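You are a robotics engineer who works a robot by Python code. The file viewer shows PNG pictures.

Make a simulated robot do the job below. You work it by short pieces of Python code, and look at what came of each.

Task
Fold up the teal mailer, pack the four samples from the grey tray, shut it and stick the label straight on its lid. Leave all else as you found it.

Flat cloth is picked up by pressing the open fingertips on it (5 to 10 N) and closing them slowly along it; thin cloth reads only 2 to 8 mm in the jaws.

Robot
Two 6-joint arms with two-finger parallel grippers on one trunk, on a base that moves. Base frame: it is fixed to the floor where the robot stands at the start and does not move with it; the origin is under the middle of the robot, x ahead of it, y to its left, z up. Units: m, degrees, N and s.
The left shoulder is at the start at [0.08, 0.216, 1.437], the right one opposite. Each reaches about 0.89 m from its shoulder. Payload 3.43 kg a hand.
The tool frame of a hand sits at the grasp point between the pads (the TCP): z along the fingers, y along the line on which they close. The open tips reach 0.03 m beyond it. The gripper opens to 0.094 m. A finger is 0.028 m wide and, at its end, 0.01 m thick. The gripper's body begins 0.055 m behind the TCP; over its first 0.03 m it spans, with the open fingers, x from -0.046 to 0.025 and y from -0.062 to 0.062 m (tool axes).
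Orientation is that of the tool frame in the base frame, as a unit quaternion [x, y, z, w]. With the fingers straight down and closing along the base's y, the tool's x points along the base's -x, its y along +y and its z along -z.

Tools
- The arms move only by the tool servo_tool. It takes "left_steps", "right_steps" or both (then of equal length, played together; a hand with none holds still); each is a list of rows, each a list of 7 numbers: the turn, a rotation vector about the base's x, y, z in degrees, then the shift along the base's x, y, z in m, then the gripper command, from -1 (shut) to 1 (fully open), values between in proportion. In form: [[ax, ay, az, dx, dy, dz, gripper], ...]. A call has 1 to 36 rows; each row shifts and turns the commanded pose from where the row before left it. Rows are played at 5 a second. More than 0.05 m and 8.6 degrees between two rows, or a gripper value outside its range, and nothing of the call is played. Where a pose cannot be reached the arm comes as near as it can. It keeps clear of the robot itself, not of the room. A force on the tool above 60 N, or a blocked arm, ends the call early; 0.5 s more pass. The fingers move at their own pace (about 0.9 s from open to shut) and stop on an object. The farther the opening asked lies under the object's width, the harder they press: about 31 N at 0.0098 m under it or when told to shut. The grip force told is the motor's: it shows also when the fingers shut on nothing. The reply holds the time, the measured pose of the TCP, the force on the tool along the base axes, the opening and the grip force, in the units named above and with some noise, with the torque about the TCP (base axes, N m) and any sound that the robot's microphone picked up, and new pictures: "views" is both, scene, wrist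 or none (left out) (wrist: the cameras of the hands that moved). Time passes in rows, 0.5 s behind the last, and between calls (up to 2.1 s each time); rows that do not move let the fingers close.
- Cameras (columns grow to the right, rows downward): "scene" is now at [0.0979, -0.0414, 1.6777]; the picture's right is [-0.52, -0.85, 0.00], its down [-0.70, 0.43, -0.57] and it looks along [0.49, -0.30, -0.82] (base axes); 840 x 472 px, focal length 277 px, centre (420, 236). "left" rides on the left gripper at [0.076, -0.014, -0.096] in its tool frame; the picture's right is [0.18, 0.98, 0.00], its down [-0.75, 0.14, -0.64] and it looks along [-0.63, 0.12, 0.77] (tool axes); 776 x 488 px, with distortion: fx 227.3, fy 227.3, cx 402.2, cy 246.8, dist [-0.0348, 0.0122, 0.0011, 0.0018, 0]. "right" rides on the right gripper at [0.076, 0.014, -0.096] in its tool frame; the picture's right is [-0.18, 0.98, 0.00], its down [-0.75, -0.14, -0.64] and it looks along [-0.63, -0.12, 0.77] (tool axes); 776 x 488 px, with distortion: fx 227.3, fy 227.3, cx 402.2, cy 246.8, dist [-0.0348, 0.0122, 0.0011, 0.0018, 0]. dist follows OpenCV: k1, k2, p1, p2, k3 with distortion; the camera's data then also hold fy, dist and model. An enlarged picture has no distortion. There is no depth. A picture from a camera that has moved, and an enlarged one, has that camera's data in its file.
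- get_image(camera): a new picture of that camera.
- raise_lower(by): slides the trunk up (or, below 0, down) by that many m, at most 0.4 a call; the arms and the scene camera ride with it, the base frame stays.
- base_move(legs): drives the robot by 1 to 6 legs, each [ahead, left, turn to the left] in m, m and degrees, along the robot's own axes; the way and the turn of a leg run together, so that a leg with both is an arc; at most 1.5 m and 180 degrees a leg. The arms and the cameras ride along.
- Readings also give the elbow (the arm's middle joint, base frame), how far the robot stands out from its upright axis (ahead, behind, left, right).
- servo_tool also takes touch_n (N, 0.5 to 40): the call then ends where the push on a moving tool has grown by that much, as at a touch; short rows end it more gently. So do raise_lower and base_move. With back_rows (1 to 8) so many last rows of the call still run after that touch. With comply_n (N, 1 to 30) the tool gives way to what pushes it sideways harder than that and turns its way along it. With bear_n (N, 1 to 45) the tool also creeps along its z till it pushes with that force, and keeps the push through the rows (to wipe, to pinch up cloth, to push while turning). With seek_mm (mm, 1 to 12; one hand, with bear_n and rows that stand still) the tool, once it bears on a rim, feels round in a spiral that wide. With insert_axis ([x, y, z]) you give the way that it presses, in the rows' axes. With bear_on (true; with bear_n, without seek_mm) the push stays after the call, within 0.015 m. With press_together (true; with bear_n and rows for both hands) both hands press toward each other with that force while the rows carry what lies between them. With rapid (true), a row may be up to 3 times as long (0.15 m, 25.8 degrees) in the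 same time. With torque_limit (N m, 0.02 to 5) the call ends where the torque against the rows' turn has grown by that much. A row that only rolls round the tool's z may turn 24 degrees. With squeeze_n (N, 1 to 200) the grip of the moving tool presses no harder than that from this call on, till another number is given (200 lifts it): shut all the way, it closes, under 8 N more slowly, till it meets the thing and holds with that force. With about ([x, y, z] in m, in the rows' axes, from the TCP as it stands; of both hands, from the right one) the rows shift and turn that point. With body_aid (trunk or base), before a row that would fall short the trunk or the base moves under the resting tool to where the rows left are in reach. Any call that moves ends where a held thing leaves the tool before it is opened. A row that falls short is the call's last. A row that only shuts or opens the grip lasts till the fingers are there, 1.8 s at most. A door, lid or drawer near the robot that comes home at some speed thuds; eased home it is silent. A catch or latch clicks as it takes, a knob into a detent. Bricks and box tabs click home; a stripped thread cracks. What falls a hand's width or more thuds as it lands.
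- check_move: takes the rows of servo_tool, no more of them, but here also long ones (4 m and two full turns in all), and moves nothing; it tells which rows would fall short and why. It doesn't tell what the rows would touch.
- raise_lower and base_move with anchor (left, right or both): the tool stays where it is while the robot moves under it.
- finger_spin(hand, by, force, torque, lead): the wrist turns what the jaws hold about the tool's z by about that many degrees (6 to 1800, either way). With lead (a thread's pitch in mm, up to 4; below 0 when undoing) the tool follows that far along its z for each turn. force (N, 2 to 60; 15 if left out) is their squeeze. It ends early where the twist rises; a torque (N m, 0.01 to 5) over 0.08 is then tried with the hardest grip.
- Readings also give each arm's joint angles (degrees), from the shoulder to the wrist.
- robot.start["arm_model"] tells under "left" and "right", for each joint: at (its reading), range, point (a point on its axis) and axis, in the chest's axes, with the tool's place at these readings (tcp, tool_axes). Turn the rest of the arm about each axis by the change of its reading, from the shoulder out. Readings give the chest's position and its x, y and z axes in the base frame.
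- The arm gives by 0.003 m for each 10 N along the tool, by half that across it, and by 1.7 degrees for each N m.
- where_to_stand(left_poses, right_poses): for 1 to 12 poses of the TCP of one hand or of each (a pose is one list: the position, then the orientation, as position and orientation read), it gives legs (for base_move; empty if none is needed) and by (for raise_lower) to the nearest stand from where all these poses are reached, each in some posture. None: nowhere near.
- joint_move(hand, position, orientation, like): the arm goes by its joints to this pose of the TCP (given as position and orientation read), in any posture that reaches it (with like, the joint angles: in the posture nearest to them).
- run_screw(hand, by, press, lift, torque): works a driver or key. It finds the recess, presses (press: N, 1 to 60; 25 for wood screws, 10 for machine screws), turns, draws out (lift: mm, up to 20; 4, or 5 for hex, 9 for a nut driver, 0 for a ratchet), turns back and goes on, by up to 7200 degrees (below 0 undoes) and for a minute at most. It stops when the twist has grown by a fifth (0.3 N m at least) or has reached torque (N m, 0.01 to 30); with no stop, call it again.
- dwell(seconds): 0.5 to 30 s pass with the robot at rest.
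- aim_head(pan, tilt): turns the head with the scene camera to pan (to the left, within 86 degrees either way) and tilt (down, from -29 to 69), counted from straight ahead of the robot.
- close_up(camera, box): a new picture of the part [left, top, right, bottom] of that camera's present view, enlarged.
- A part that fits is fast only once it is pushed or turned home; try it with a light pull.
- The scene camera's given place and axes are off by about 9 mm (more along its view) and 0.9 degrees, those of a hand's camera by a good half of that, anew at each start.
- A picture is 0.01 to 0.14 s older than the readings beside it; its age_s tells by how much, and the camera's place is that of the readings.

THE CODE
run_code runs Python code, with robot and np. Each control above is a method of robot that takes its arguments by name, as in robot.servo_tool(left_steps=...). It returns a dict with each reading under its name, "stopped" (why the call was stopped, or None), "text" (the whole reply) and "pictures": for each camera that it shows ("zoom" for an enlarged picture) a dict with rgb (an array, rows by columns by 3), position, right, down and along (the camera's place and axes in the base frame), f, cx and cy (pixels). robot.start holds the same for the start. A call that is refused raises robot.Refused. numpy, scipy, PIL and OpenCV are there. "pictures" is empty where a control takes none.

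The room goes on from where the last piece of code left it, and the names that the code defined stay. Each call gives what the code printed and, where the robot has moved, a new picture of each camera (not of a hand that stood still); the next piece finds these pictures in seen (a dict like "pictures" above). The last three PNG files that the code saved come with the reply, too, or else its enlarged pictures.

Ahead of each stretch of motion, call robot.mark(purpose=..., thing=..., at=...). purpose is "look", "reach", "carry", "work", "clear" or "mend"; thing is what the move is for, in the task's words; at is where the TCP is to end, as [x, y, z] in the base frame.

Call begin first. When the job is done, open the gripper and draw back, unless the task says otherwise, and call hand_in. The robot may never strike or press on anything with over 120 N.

Request:
begin()

```text
The code runs in /workdir/runs/start0.
time_s: 0.0
left_position: [0.461, -0.0217, 0.984]
left_orientation: [0.0, 1.0, 0.0, 0.0]
left_ft_force: [0.1, 0.1, 0.8]
left_moment: [0.0, -0.01, -0.01]
left_gripper_width: 0.094
left_finger_force: 0.1
left_joint angles: [-31.9, 16.9, 0.0, 95.8, 0.0, -112.7, 31.9]
left_elbow: [0.2004, 0.1443, 1.1]
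right_position: [0.3405, -0.4171, 0.9619]
right_orientation: [0.0, 1.0, 0.0, 0.001]
right_ft_force: [0.0, 0.3, -0.5]
right_moment: [-0.02, 0.0, -0.01]
right_gripper_width: 0.0939
right_finger_force: 0.1
right_joint angles: [37.5, -2.1, 0.0, 115.8, 0.0, -113.7, -37.5]
right_elbow: [0.1016, -0.2301, 1.0724]
trunk travel left (down, up): [-0.768, 0.072]
robot x, y, heading: [0.0015, 0.0019, -0.2]
stands out: [0.513, 0.332, 0.312, 0.478]
chest position: [-0.0003, -0.0006, 1.4372]
chest axes: [[1.0, 0.0, -0.0002], [0.0, 1.0, 0.0001], [0.0002, -0.0001, 1.0]]
head pan, tilt: [-31.4, 55.2]
at 0 s; pictures: scene, right, left
```

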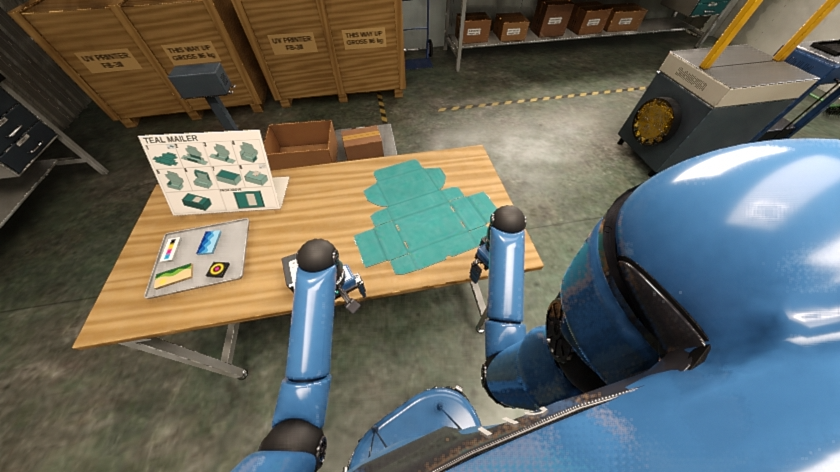

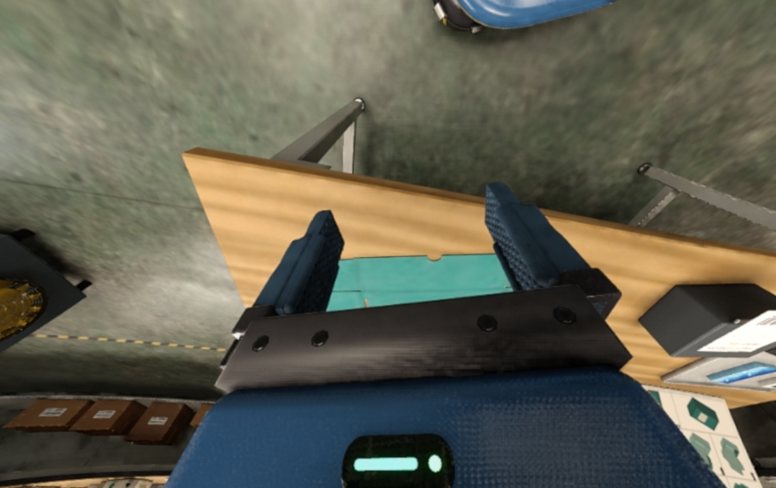

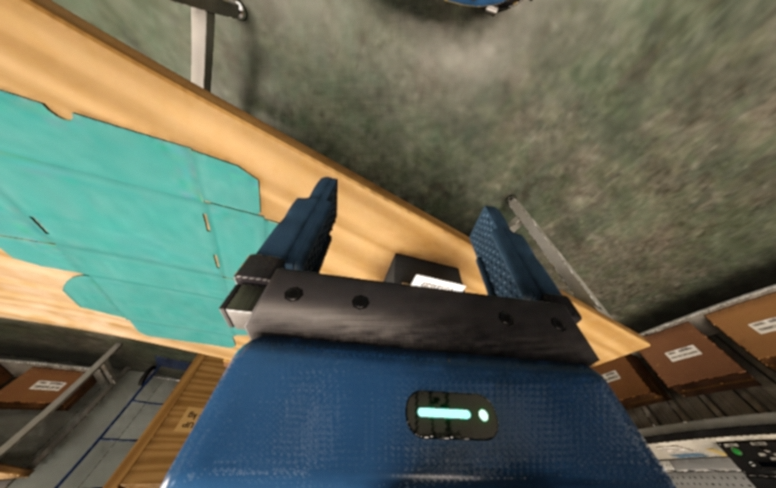

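```python
import json
print(robot.start.keys())
print(robot.start['arm_model'])
for k,v in robot.start['pictures'].items():
    print(k,{a:b for a,b in v.items() if a!='rgb'})
from PIL import Image
def cu(cam,box,name):
    r=robot.close_up(camera=cam,box=box)
    p=r['pictures']['zoom']
    Image.fromarray(p['rgb']).save(name+'.png')
    print(name,p['rgb'].shape,{a:b for a,b in p.items() if a!='rgb'})
    return p
z1=cu('scene',[130,120,300,220],'card')
z2=cu('scene',[340,150,520,285],'blank')
z3=cu('scene',[130,210,270,305],'tray')
```

```text
dict_keys(['stopped', 'text', 'time_s', 'left_position', 'left_orientation', 'left_ft_force', 'left_moment', 'left_gripper_width', 'left_finger_force', 'left_joint angles', 'left_elbow', 'right_position', 'right_orientation', 'right_ft_force', 'right_moment', 'right_gripper_width', 'right_finger_force', 'right_joint angles', 'right_elbow', 'trunk travel left (down, up)', 'robot x, y, heading', 'stands out', 'chest position', 'chest axes', 'head pan, tilt', 'pictures', 'arm_model'])
{'left': {'at': [-31.91, 16.89, 0.0, 95.84, 0.0, -112.74, 31.9], 'range': [[-107.0, 107.0], [-66.0, 124.0], [0.0, 0.0], [2.0, 147.0], [-164.0, 164.0], [-115.0, 115.0], [-172.0, 172.0]], 'point': [[0.0797, 0.2158, 0.1021], [0.0797, 0.2157, 0.0002], [0.1066, 0.199, -0.1038], [0.1993, 0.1413, -0.3358], [0.291, 0.0842, -0.3306], [0.46, -0.021, -0.2471], [0.4601, -0.021, -0.3171]], 'axis': [[-0.0002, 0.0001, 1.0], [-0.5285, -0.8489, 0.0], [0.0, 0.0, 0.0], [-0.5285, -0.8489, 0.0], [-0.7829, 0.4874, -0.3867], [-0.5285, -0.8489, -0.0001], [-0.0002, 0.0001, 1.0]], 'slides': [False, False, False, False, False, False, False], 'tcp': [0.4601, -0.021, -0.4521], 'tool_axes': [[-1.0, 0.0, -0.0002], [0.0, 1.0, -0.0001], [0.0002, -0.0001, -1.0]]}, 'right': {'at': [37.49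, -2.08, 0.0, 115.79, -0.01, -113.69, -37.52], 'range': [[-107.0, 107.0], [-66.0, 124.0], [0.0, 0.0], [2.0, 147.0], [-164.0, 164.0], [-115.0, 115.0], [-172.0, 172.0]], 'point': [[0.0797, -0.2155, 0.1021], [0.0797, -0.2155, 0.0002], [0.0766, -0.2131, -0.1084], [0.0987, -0.23, -0.3633], [0.1844, -0.2957, -0.3563], [0.3412, -0.4161, -0.2694], [0.3412, -0.4161, -0.3394]], 'axis': [[0.0002, -0.0001, -1.0], [-0.6086, -0.7935, 0.0], [0.0, 0.0, 0.0], [-0.6086, -0.7935, 0.0], [0.7264, -0.5572, 0.4022], [-0.6087, -0.7934, 0.0001], [0.0003, -0.0004, -1.0]], 'slides': [False, False, False, False, False, False, False], 'tcp': [0.3413, -0.4161, -0.4744], 'tool_axes': [[-1.0, -0.0005, -0.0003], [-0.0005, 1.0, -0.0004], [0.0003, -0.0004, -1.0]]}}
scene {'position': array([ 0.0979, -0.0414,  1.6777]), 'right': array([-0.5208, -0.8537,  0.    ]), 'down': array([-0.7008,  0.4275, -0.5711]), 'along': array([ 0.4875, -0.2974, -0.8209]), 'f': 277.4, 'cx': 420.0, 'cy': 236.0, 'age_s': 0.044}
right {'position': array([ 0.2651, -0.4018,  1.0581]), 'right': array([ 1.835e-01,  9.830e-01, -2.000e-04]), 'down': array([ 0.7536, -0.1406,  0.6422]), 'along': array([ 0.6312, -0.1179, -0.7666]), 'f': 227.3, 'cx': 402.2, 'cy': 246.8, 'fy': 227.3, 'dist': array([-0.0348,  0.0122,  0.0011,  0.0018,  0.    ]), 'model': 'radial', 'age_s': 0.036}
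left {'position': array([ 0.383 , -0.0355,  1.0818]), 'right': array([-0.1853,  0.9827,  0.    ]), 'down': array([0.7541, 0.1422, 0.6412]), 'along': array([ 0.6301,  0.1189, -0.7674]), 'f': 227.3, 'cx': 402.2, 'cy': 246.8, 'fy': 227.3, 'dist': array([-0.0348,  0.0122,  0.0011,  0.0018,  0.    ]), 'model': 'radial', 'age_s': 0.024}
card (472, 840, 3) {'position': array([ 0.0979, -0.0414,  1.6777]), 'right': array([-0.5208, -0.8537,  0.    ]), 'down': array([-0.7008,  0.4275, -0.5711]), 'along': array([ 0.4875, -0.2974, -0.8209]), 'f': 1309.5, 'cx': 1387.6, 'cy': 547.5, 'age_s': 0.044}
blank (472, 840, 3) {'position': array([ 0.0979, -0.0414,  1.6777]), 'right': array([-0.5208, -0.8537,  0.    ]), 'down': array([-0.7008,  0.4275, -0.5711]), 'along': array([ 0.4875, -0.2974, -0.8209]), 'f': 970.0, 'cx': 385.0, 'cy': 300.7, 'age_s': 0.044}
tray (472, 840, 3) {'position': array([ 0.0979, -0.0414,  1.6777]), 'right': array([-0.5208, -0.8537,  0.    ]), 'down': array([-0.7008,  0.4275, -0.5711]), 'along': array([ 0.4875, -0.2974, -0.8209]), 'f': 1378.4, 'cx': 1513.1, 'cy': 129.2, 'age_s': 0.044}
at 0 s; pictures: card.png, blank.png, tray.png
```

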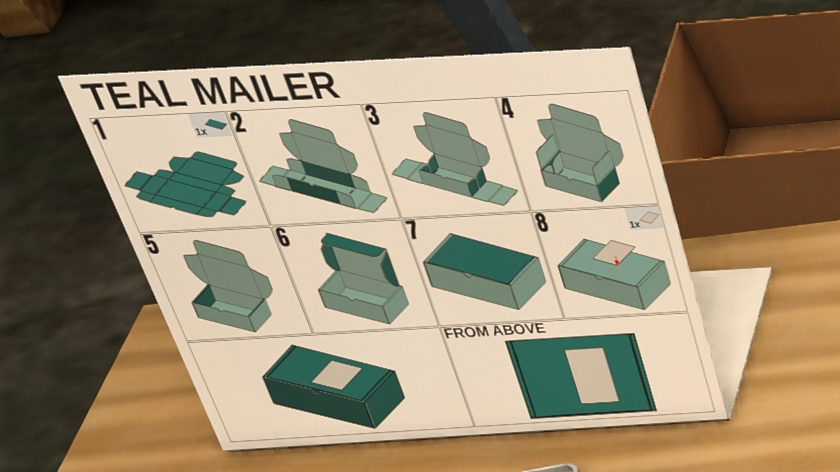

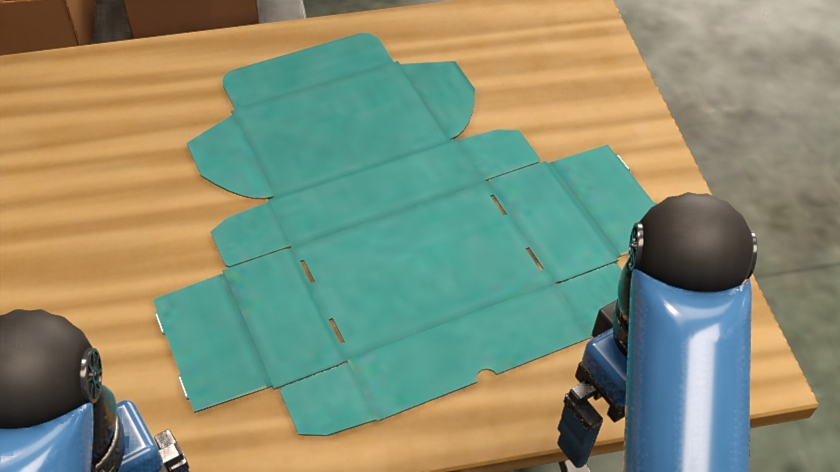

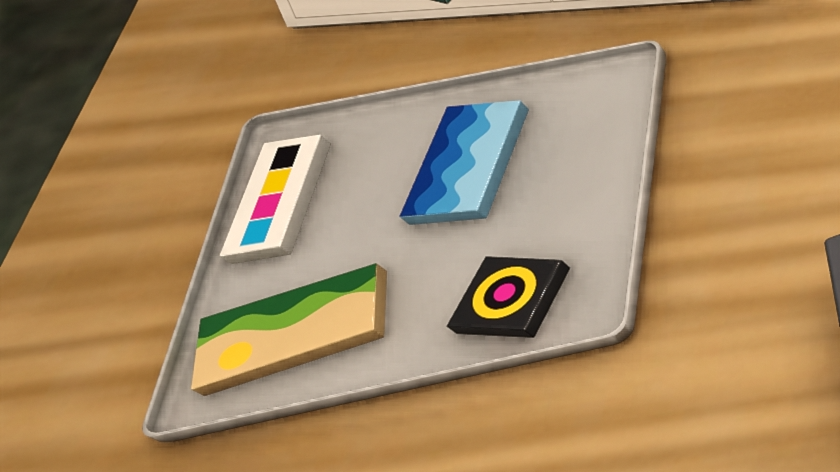

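```python
def cub(cam,box,name,s=1.6):
    r=robot.close_up(camera=cam,box=box)
    p=r['pictures']['zoom']
    im=Image.fromarray(p['rgb']); im=im.resize((int(im.width*s),int(im.height*s)),Image.LANCZOS); im.save(name+'.png')
    return p
a=cub('scene',[145,135,275,190],'c1',2)
b=cub('scene',[160,160,280,215],'c2',2)
c=cub('scene',[260,235,380,320],'c3',1.3)
```

```text
at 0 s; pictures: c1.png, c2.png, c3.png
```

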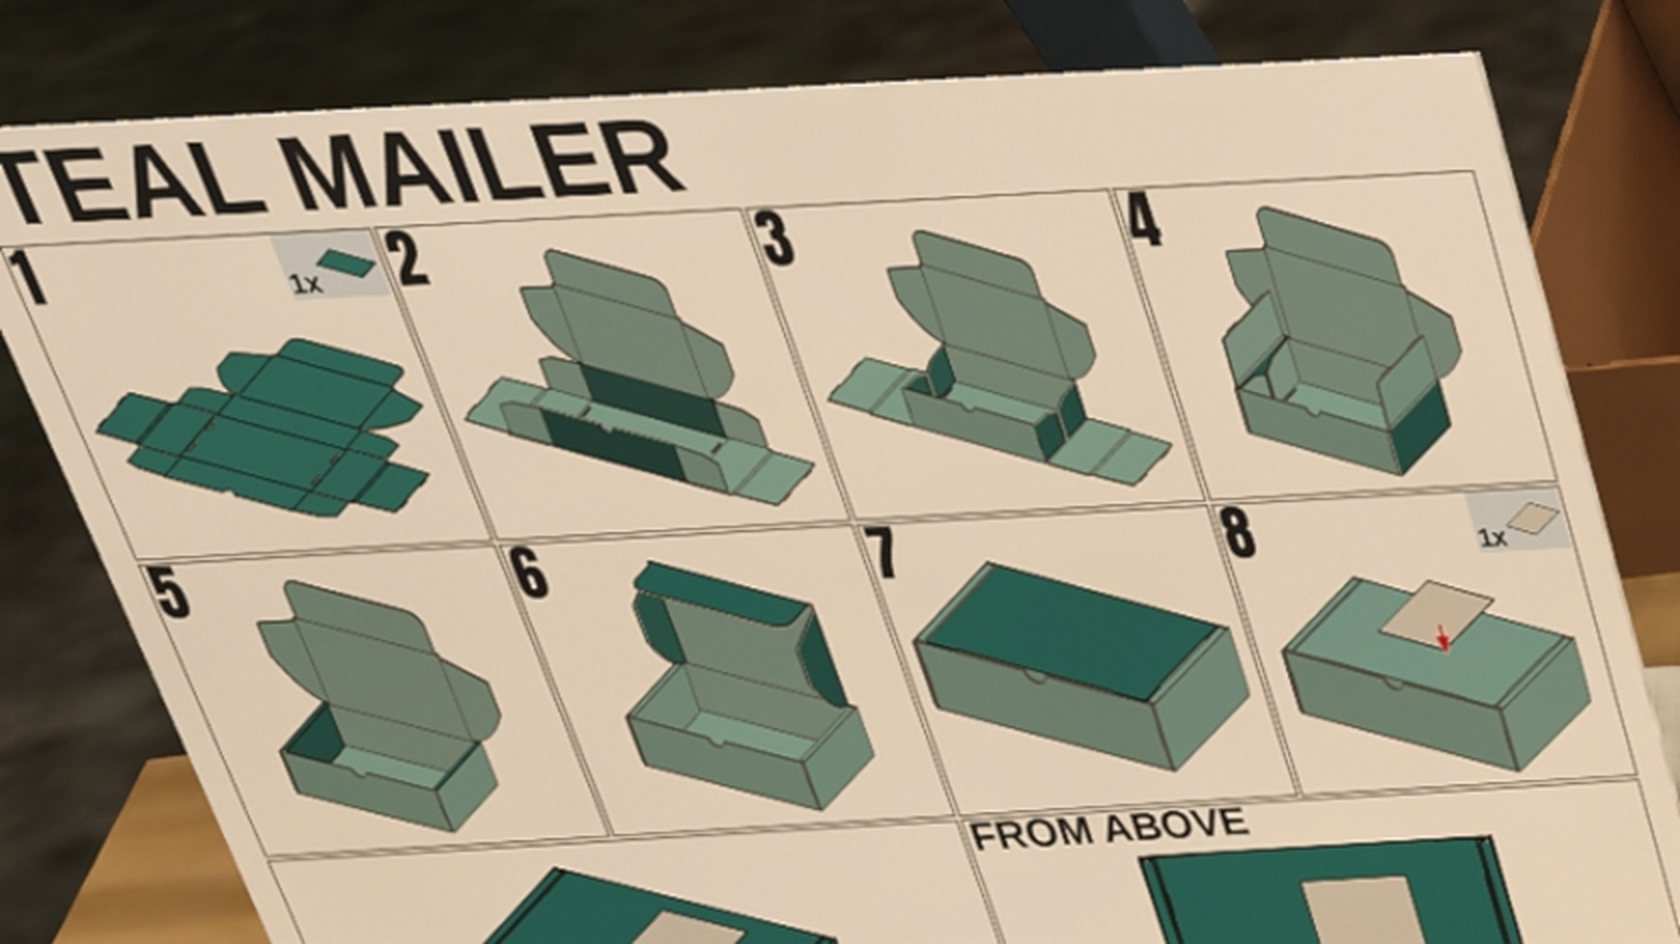

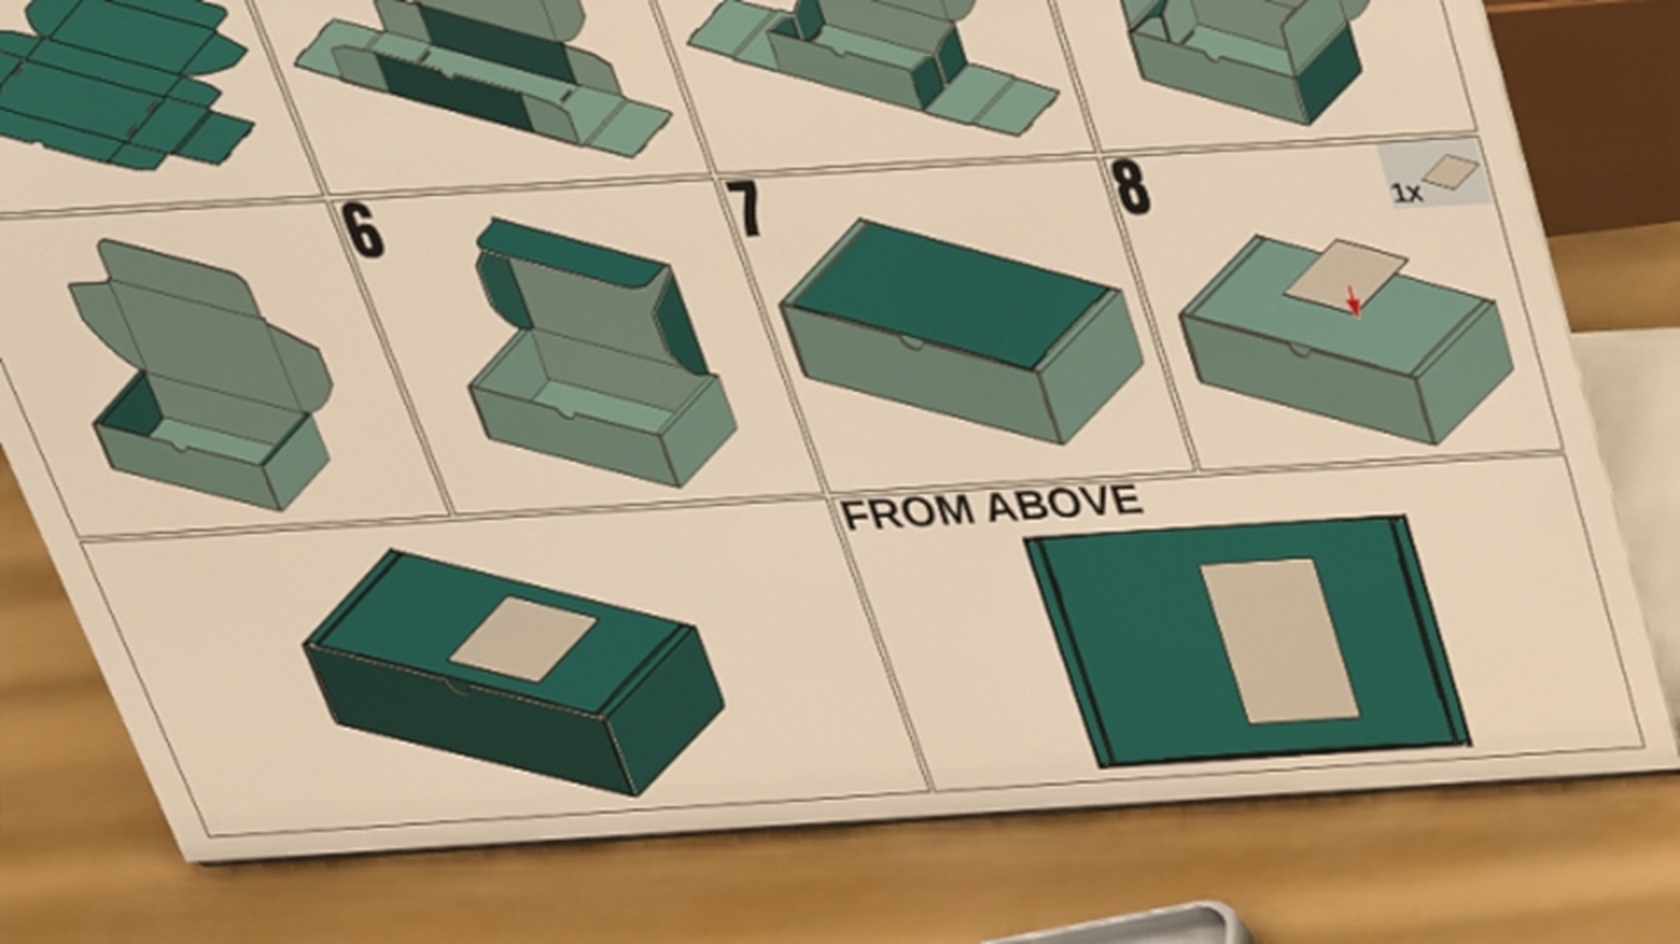

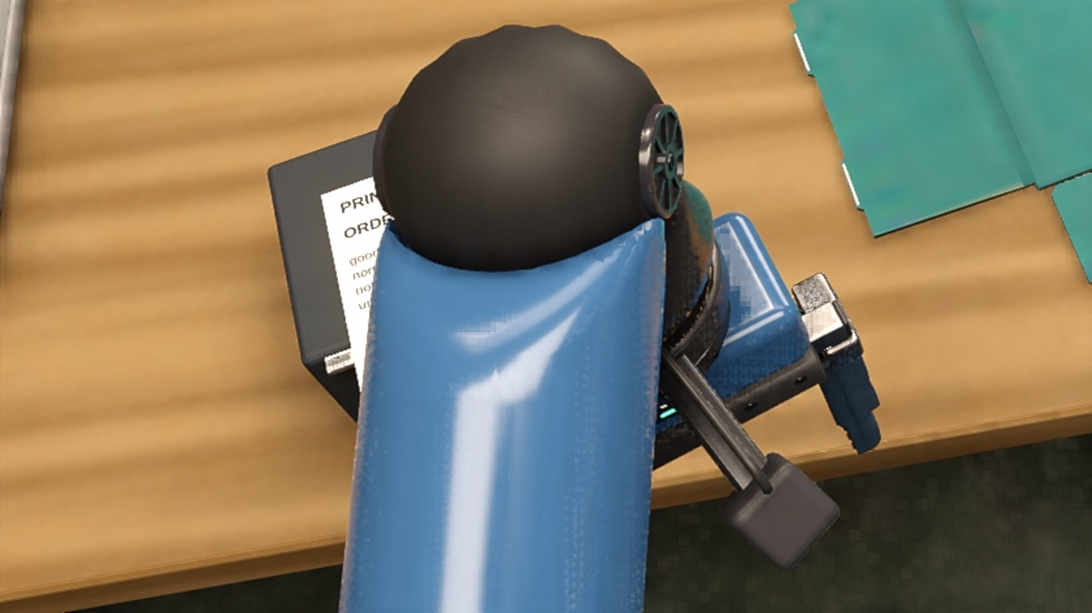

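```python
import cv2
from scipy.spatial.transform import Rotation as Rot
np.set_printoptions(precision=4,suppress=True,linewidth=150)
def ray(p,u,v):
    if 'dist' in p and p.get('dist') is not None:
        K=np.array([[p['f'],0,p['cx']],[0,p.get('fy',p['f']),p['cy']],[0,0,1]])
        x,y=cv2.undistortPointsIter(np.array([[[u,v]]],float),K,np.array(p['dist']),None,None,(3,100,1e-9))[0,0]
    else:
        x=(u-p['cx'])/p['f']; y=(v-p['cy'])/p['f']
    d=np.array(p['along'])+x*np.array(p['right'])+y*np.array(p['down'])
    return np.array(p['position']),d/np.linalg.norm(d)
def onz(p,u,v,z):
    o,d=ray(p,u,v); return o+d*(z-o[2])/d[2]
def proj(p,X):
    X=np.atleast_2d(X)-np.array(p['position'])
    c=np.stack([X@p['right'],X@p['down'],X@p['along']],1)
    x=c[:,0]/c[:,2];y=c[:,1]/c[:,2]
    if 'dist' in p and p.get('dist') is not None:
        k1,k2,p1,p2,k3=p['dist']; r2=x*x+y*y; f=1+k1*r2+k2*r2*r2+k3*r2**3
        x,y=x*f+2*p1*x*y+p2*(r2+2*x*x), y*f+p1*(r2+2*y*y)+2*p2*x*y
    return np.stack([p['cx']+p['f']*x,p['cy']+p.get('fy',p['f'])*y],1)
def tri(*obs):
    A=np.zeros((3,3));b=np.zeros(3);rs=[]
    for p,u,v in obs:
        o,d=ray(p,u,v);M=np.eye(3)-np.outer(d,d);A+=M;b+=M@o;rs.append((o,M))
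    X=np.linalg.solve(A,b)
    return X,[round(float(np.linalg.norm(M@(X-o))),4) for o,M in rs]
S0=robot.start['pictures']
zl=cu('left',[0,70,300,360],'zl')
zr=cu('right',[300,200,540,340],'zr')
zl2=cu('left',[360,220,500,310],'zl2')
```

```text
zl (487, 776, 3) {'position': array([ 0.383 , -0.0355,  1.0818]), 'right': array([-0.1853,  0.9827,  0.    ]), 'down': array([0.7541, 0.1422, 0.6412]), 'along': array([ 0.6301,  0.1189, -0.7674]), 'f': 371.4, 'cx': 667.3, 'cy': 297.7, 'age_s': 0.024}
zr (487, 776, 3) {'position': array([ 0.2651, -0.4018,  1.0581]), 'right': array([ 0.1835,  0.983 , -0.0002]), 'down': array([ 0.7536, -0.1406,  0.6422]), 'along': array([ 0.6312, -0.1179, -0.7666]), 'f': 726.0, 'cx': 330.9, 'cy': 168.8, 'age_s': 0.036}
zl2 (487, 776, 3) {'position': array([ 0.383 , -0.0355,  1.0818]), 'right': array([-0.1853,  0.9827,  0.    ]), 'down': array([0.7541, 0.1422, 0.6412]), 'along': array([ 0.6301,  0.1189, -0.7674]), 'f': 1223.6, 'cx': 237.5, 'cy': 145.2, 'age_s': 0.024}
at 0 s; pictures: zl.png, zr.png, zl2.png
```

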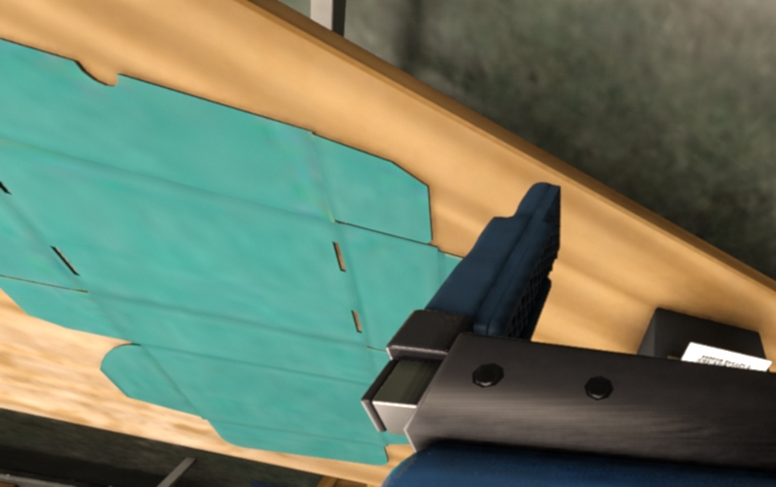

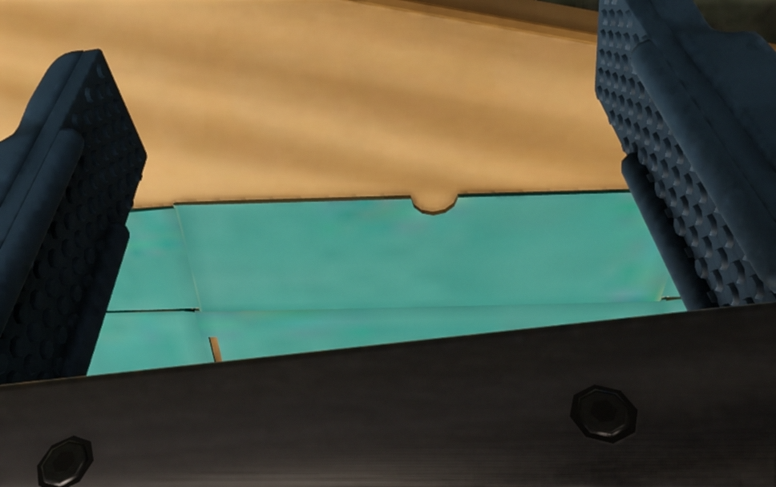

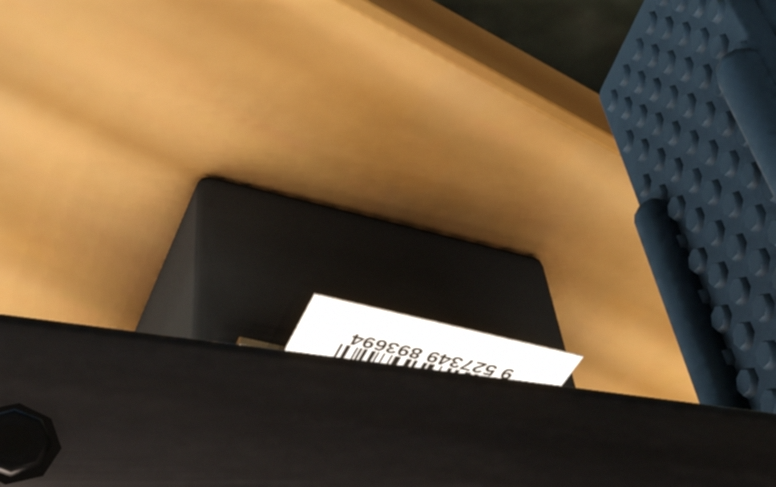

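```python
print(tri((z2,486,369),(zr,434,214),(zl,108,86)))
print(tri((zr,434,214),(zl,108,86)))
print(tri((z2,281,389),(zl,431,243)))
print(tri((z2,299,434),(zl,429,184)))
print(tri((z2,336,330),(zl,339,256)))
print(tri((z2,307,271),(zl,356,321)))
print(tri((z2,498,204),(zl,65,260)))
print(tri((z2,346,362),(zl,335,221),(zr,662,299)))
print(tri((zl,335,221),(zr,662,299)))
print(tri((z2,557,283),(zr,197,310)))
```

```text
(array([ 0.4985, -0.3984,  0.8042]), [0.0117, 0.0091, 0.0069])
(array([ 0.5057, -0.3959,  0.8031]), [0.0049, 0.0049])
(array([ 0.5842, -0.2074,  0.802 ]), [0.005, 0.005])
(array([ 0.5334, -0.2016,  0.7925]), [0.0046, 0.0046])
(array([ 0.6182, -0.2937,  0.7987]), [0.0034, 0.0034])
(array([ 0.701 , -0.3041,  0.8016]), [0.0024, 0.0024])
(array([ 0.6755, -0.5499,  0.7936]), [0.0025, 0.0025])
(array([ 0.5795, -0.2829,  0.8061]), [0.0084, 0.0043, 0.0096])
(array([ 0.5864, -0.2835,  0.805 ]), [0.0057, 0.0057])
(array([ 0.5204, -0.5141,  0.838 ]), [0.0003, 0.0003])
at 0 s; pictures: none, as the robot has not moved
```

```python
def zoom(cam,box):
    return robot.close_up(camera=cam,box=box)['pictures']['zoom']
def topview(ps,z,xr,yr,res=0.0005,grid=0.05,name=None,T=None):
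    # image up = +x, image left=+y
    xs=np.arange(xr[1],xr[0],-res); ys=np.arange(yr[1],yr[0],-res)
    X,Y=np.meshgrid(xs,ys,indexing='ij')
    P=np.stack([X.ravel(),Y.ravel(),np.full(X.size,z)],1)
    if T is not None: P=T(P)
    out=np.zeros(X.shape+(3,),np.uint8)
    for p in ps:
        uv=proj(p,P).reshape(X.shape+(2,)).astype(np.float32)
        dep=((P-p['position'])@p['along']).reshape(X.shape)
        h,w=p['rgb'].shape[:2]
        m=(uv[...,0]>=1)&(uv[...,0]<w-2)&(uv[...,1]>=1)&(uv[...,1]<h-2)&(dep>0)
        im=cv2.remap(p['rgb'],uv[...,0],uv[...,1],cv2.INTER_CUBIC)
        out[m]=im[m]
    if grid:
        for x in np.arange(np.ceil(xr[0]/grid)*grid,xr[1],grid):
            r=int(round((xr[1]-x)/res)); cv2.line(out,(0,r),(14,r),(255,0,0),1); cv2.putText(out,'%.2f'%x,(16,r+4),0,0.4,(255,0,0),1)
            for y in np.arange(np.ceil(yr[0]/grid)*grid,yr[1],grid):
                c=int(round((yr[1]-y)/res)); cv2.drawMarker(out,(c,r),(255,0,0),cv2.MARKER_CROSS,5,1)
        for y in np.arange(np.ceil(yr[0]/grid)*grid,yr[1],grid):
            c=int(round((yr[1]-y)/res)); cv2.line(out,(c,0),(c,14),(255,0,0),1); cv2.putText(out,'%.2f'%y,(c-16,26),0,0.4,(255,0,0),1)
    if name: Image.fromarray(out).save(name+'.png')
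    return out
tiles=[zoom('scene',[x,y,x+140,y+78]) for x in (335,420) for y in (145,215)]
_=topview([S0['scene']]+tiles,0.802,(0.38,1.05),(-0.78,-0.08),0.0006,name='top')
_=topview([S0['scene'],z1,z3],0.80,(0.3,1.3),(-0.9,0.8),0.0012,0.1,name='top2')
```

```text
at 0 s; pictures: top.png, top2.png
```

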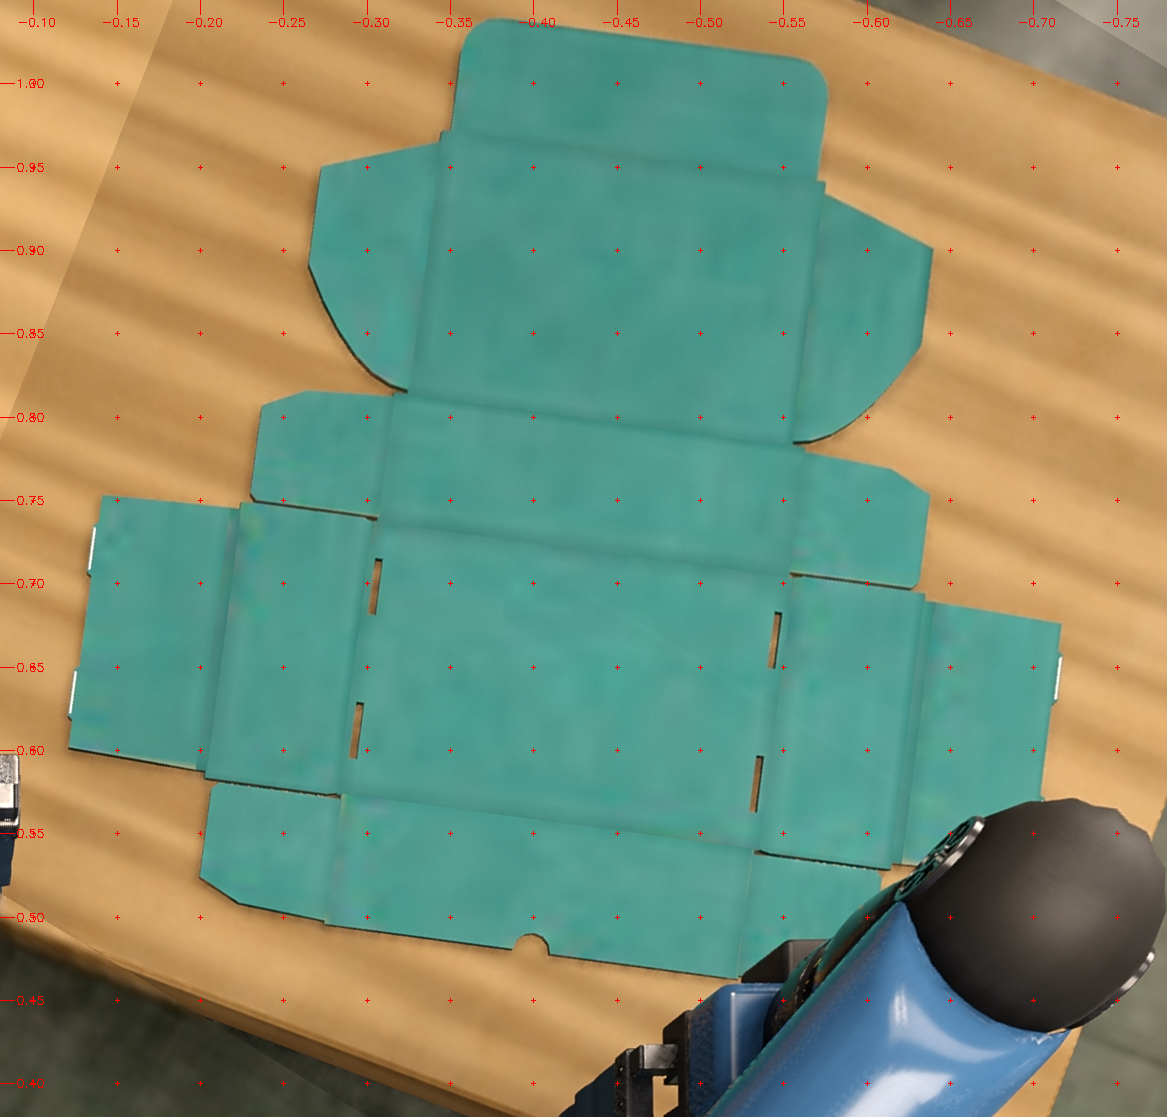

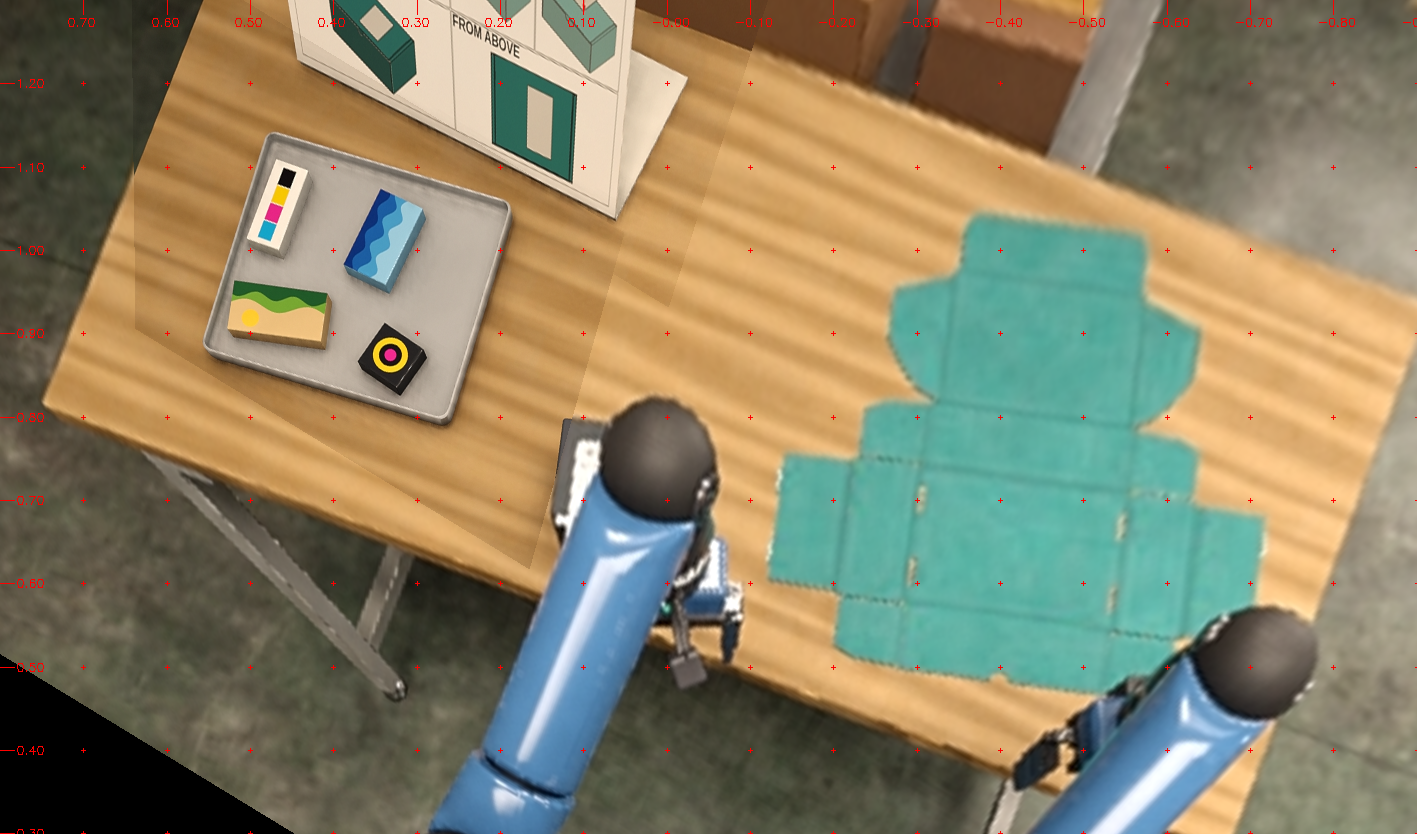

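```python
a=cub('left',[170,130,280,230],'c1',1.6)
b=cub('right',[400,235,470,275],'c2',1.6)
c=cub('scene',[345,220,425,280],'c3',1.6)
```

```text
at 0 s; pictures: c1.png, c2.png, c3.png
```

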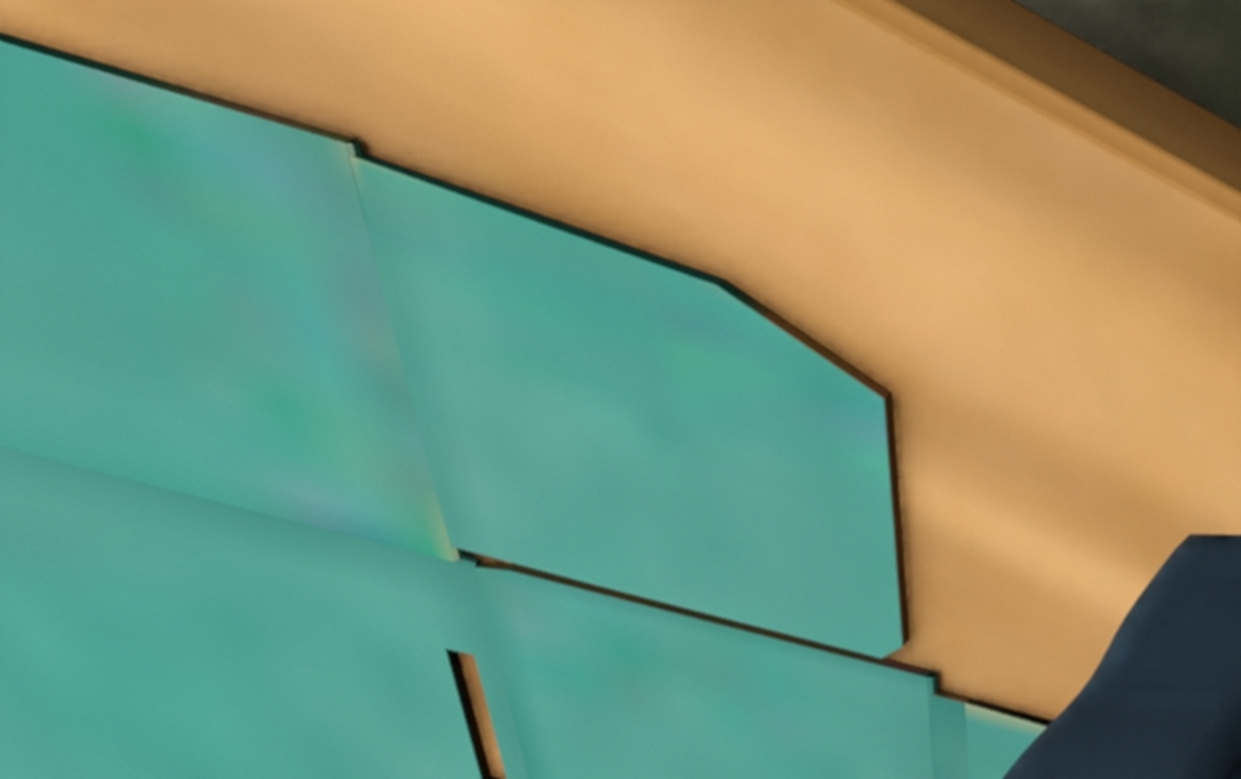

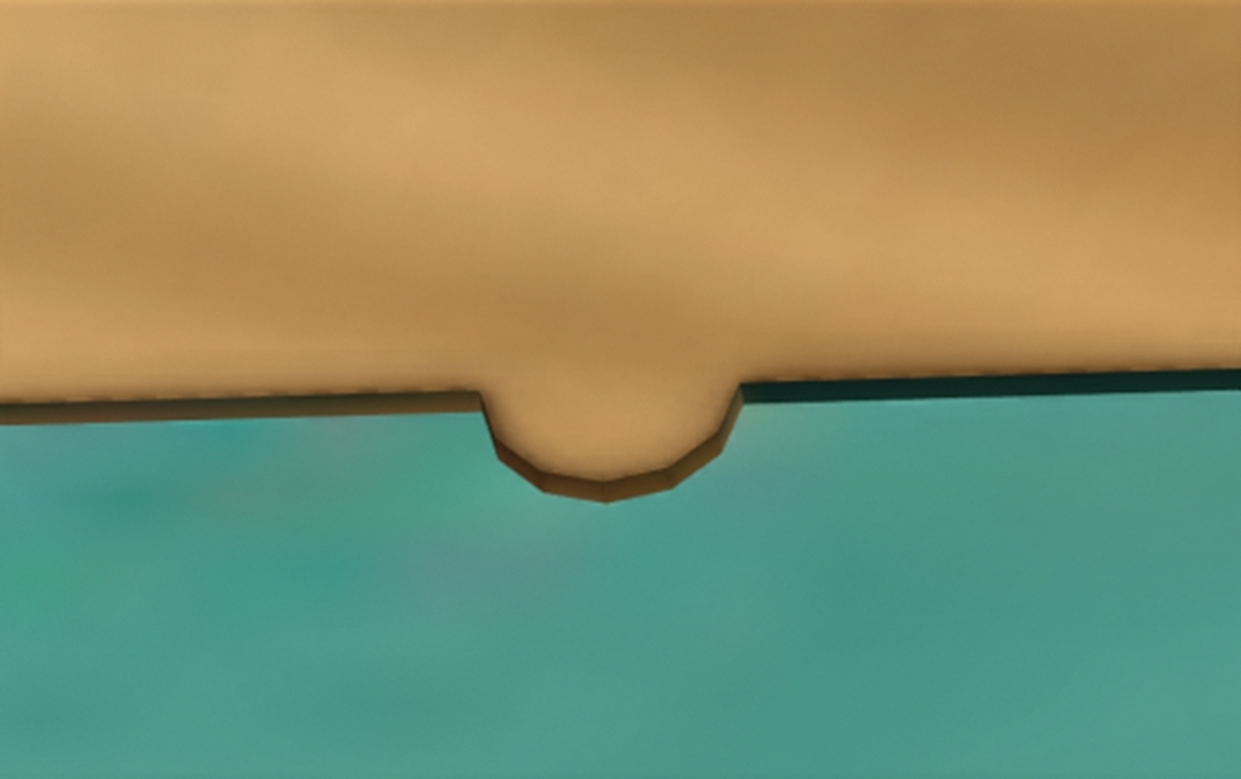

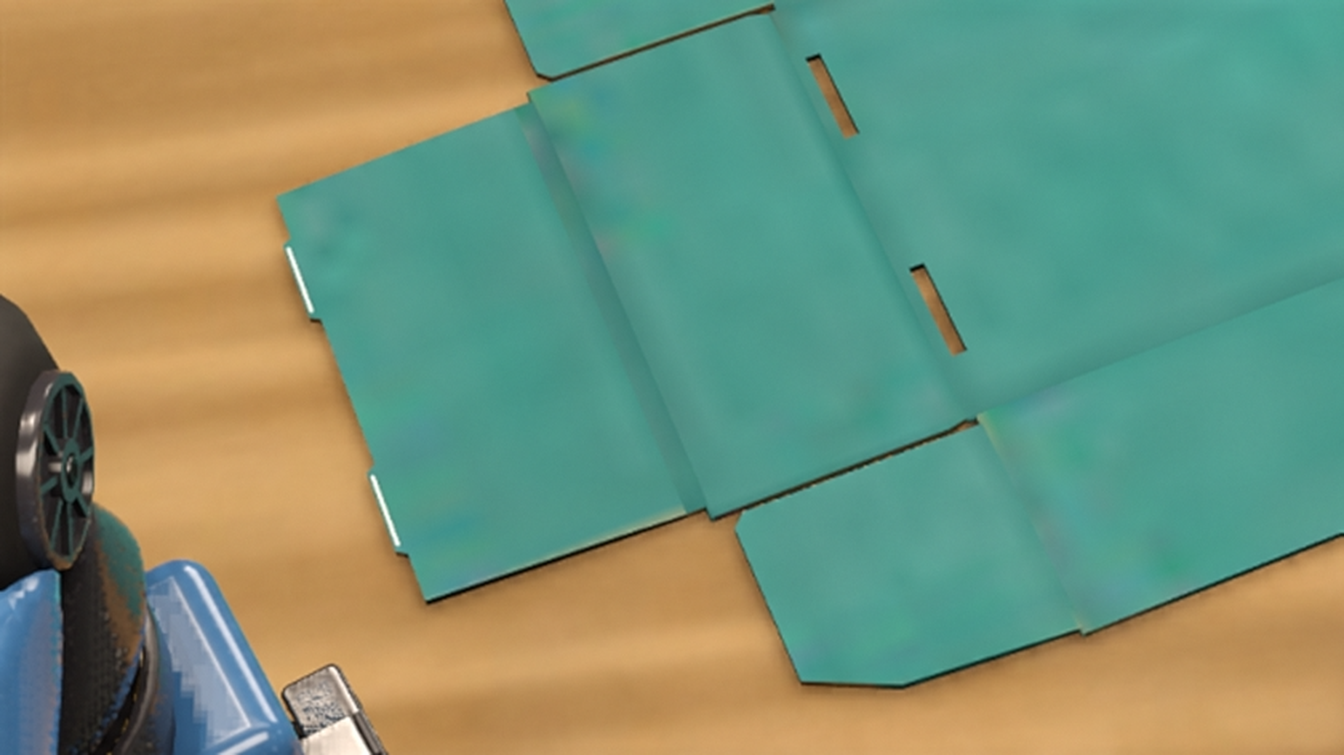

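```python
a=cub('left',[250,160,370,290],'d1',1.6)
b=cub('right',[460,170,600,300],'d2',1.6)
c=cub('left',[30,240,250,360],'d3',1.6)
```

```text
at 0 s; pictures: d1.png, d2.png, d3.png
```

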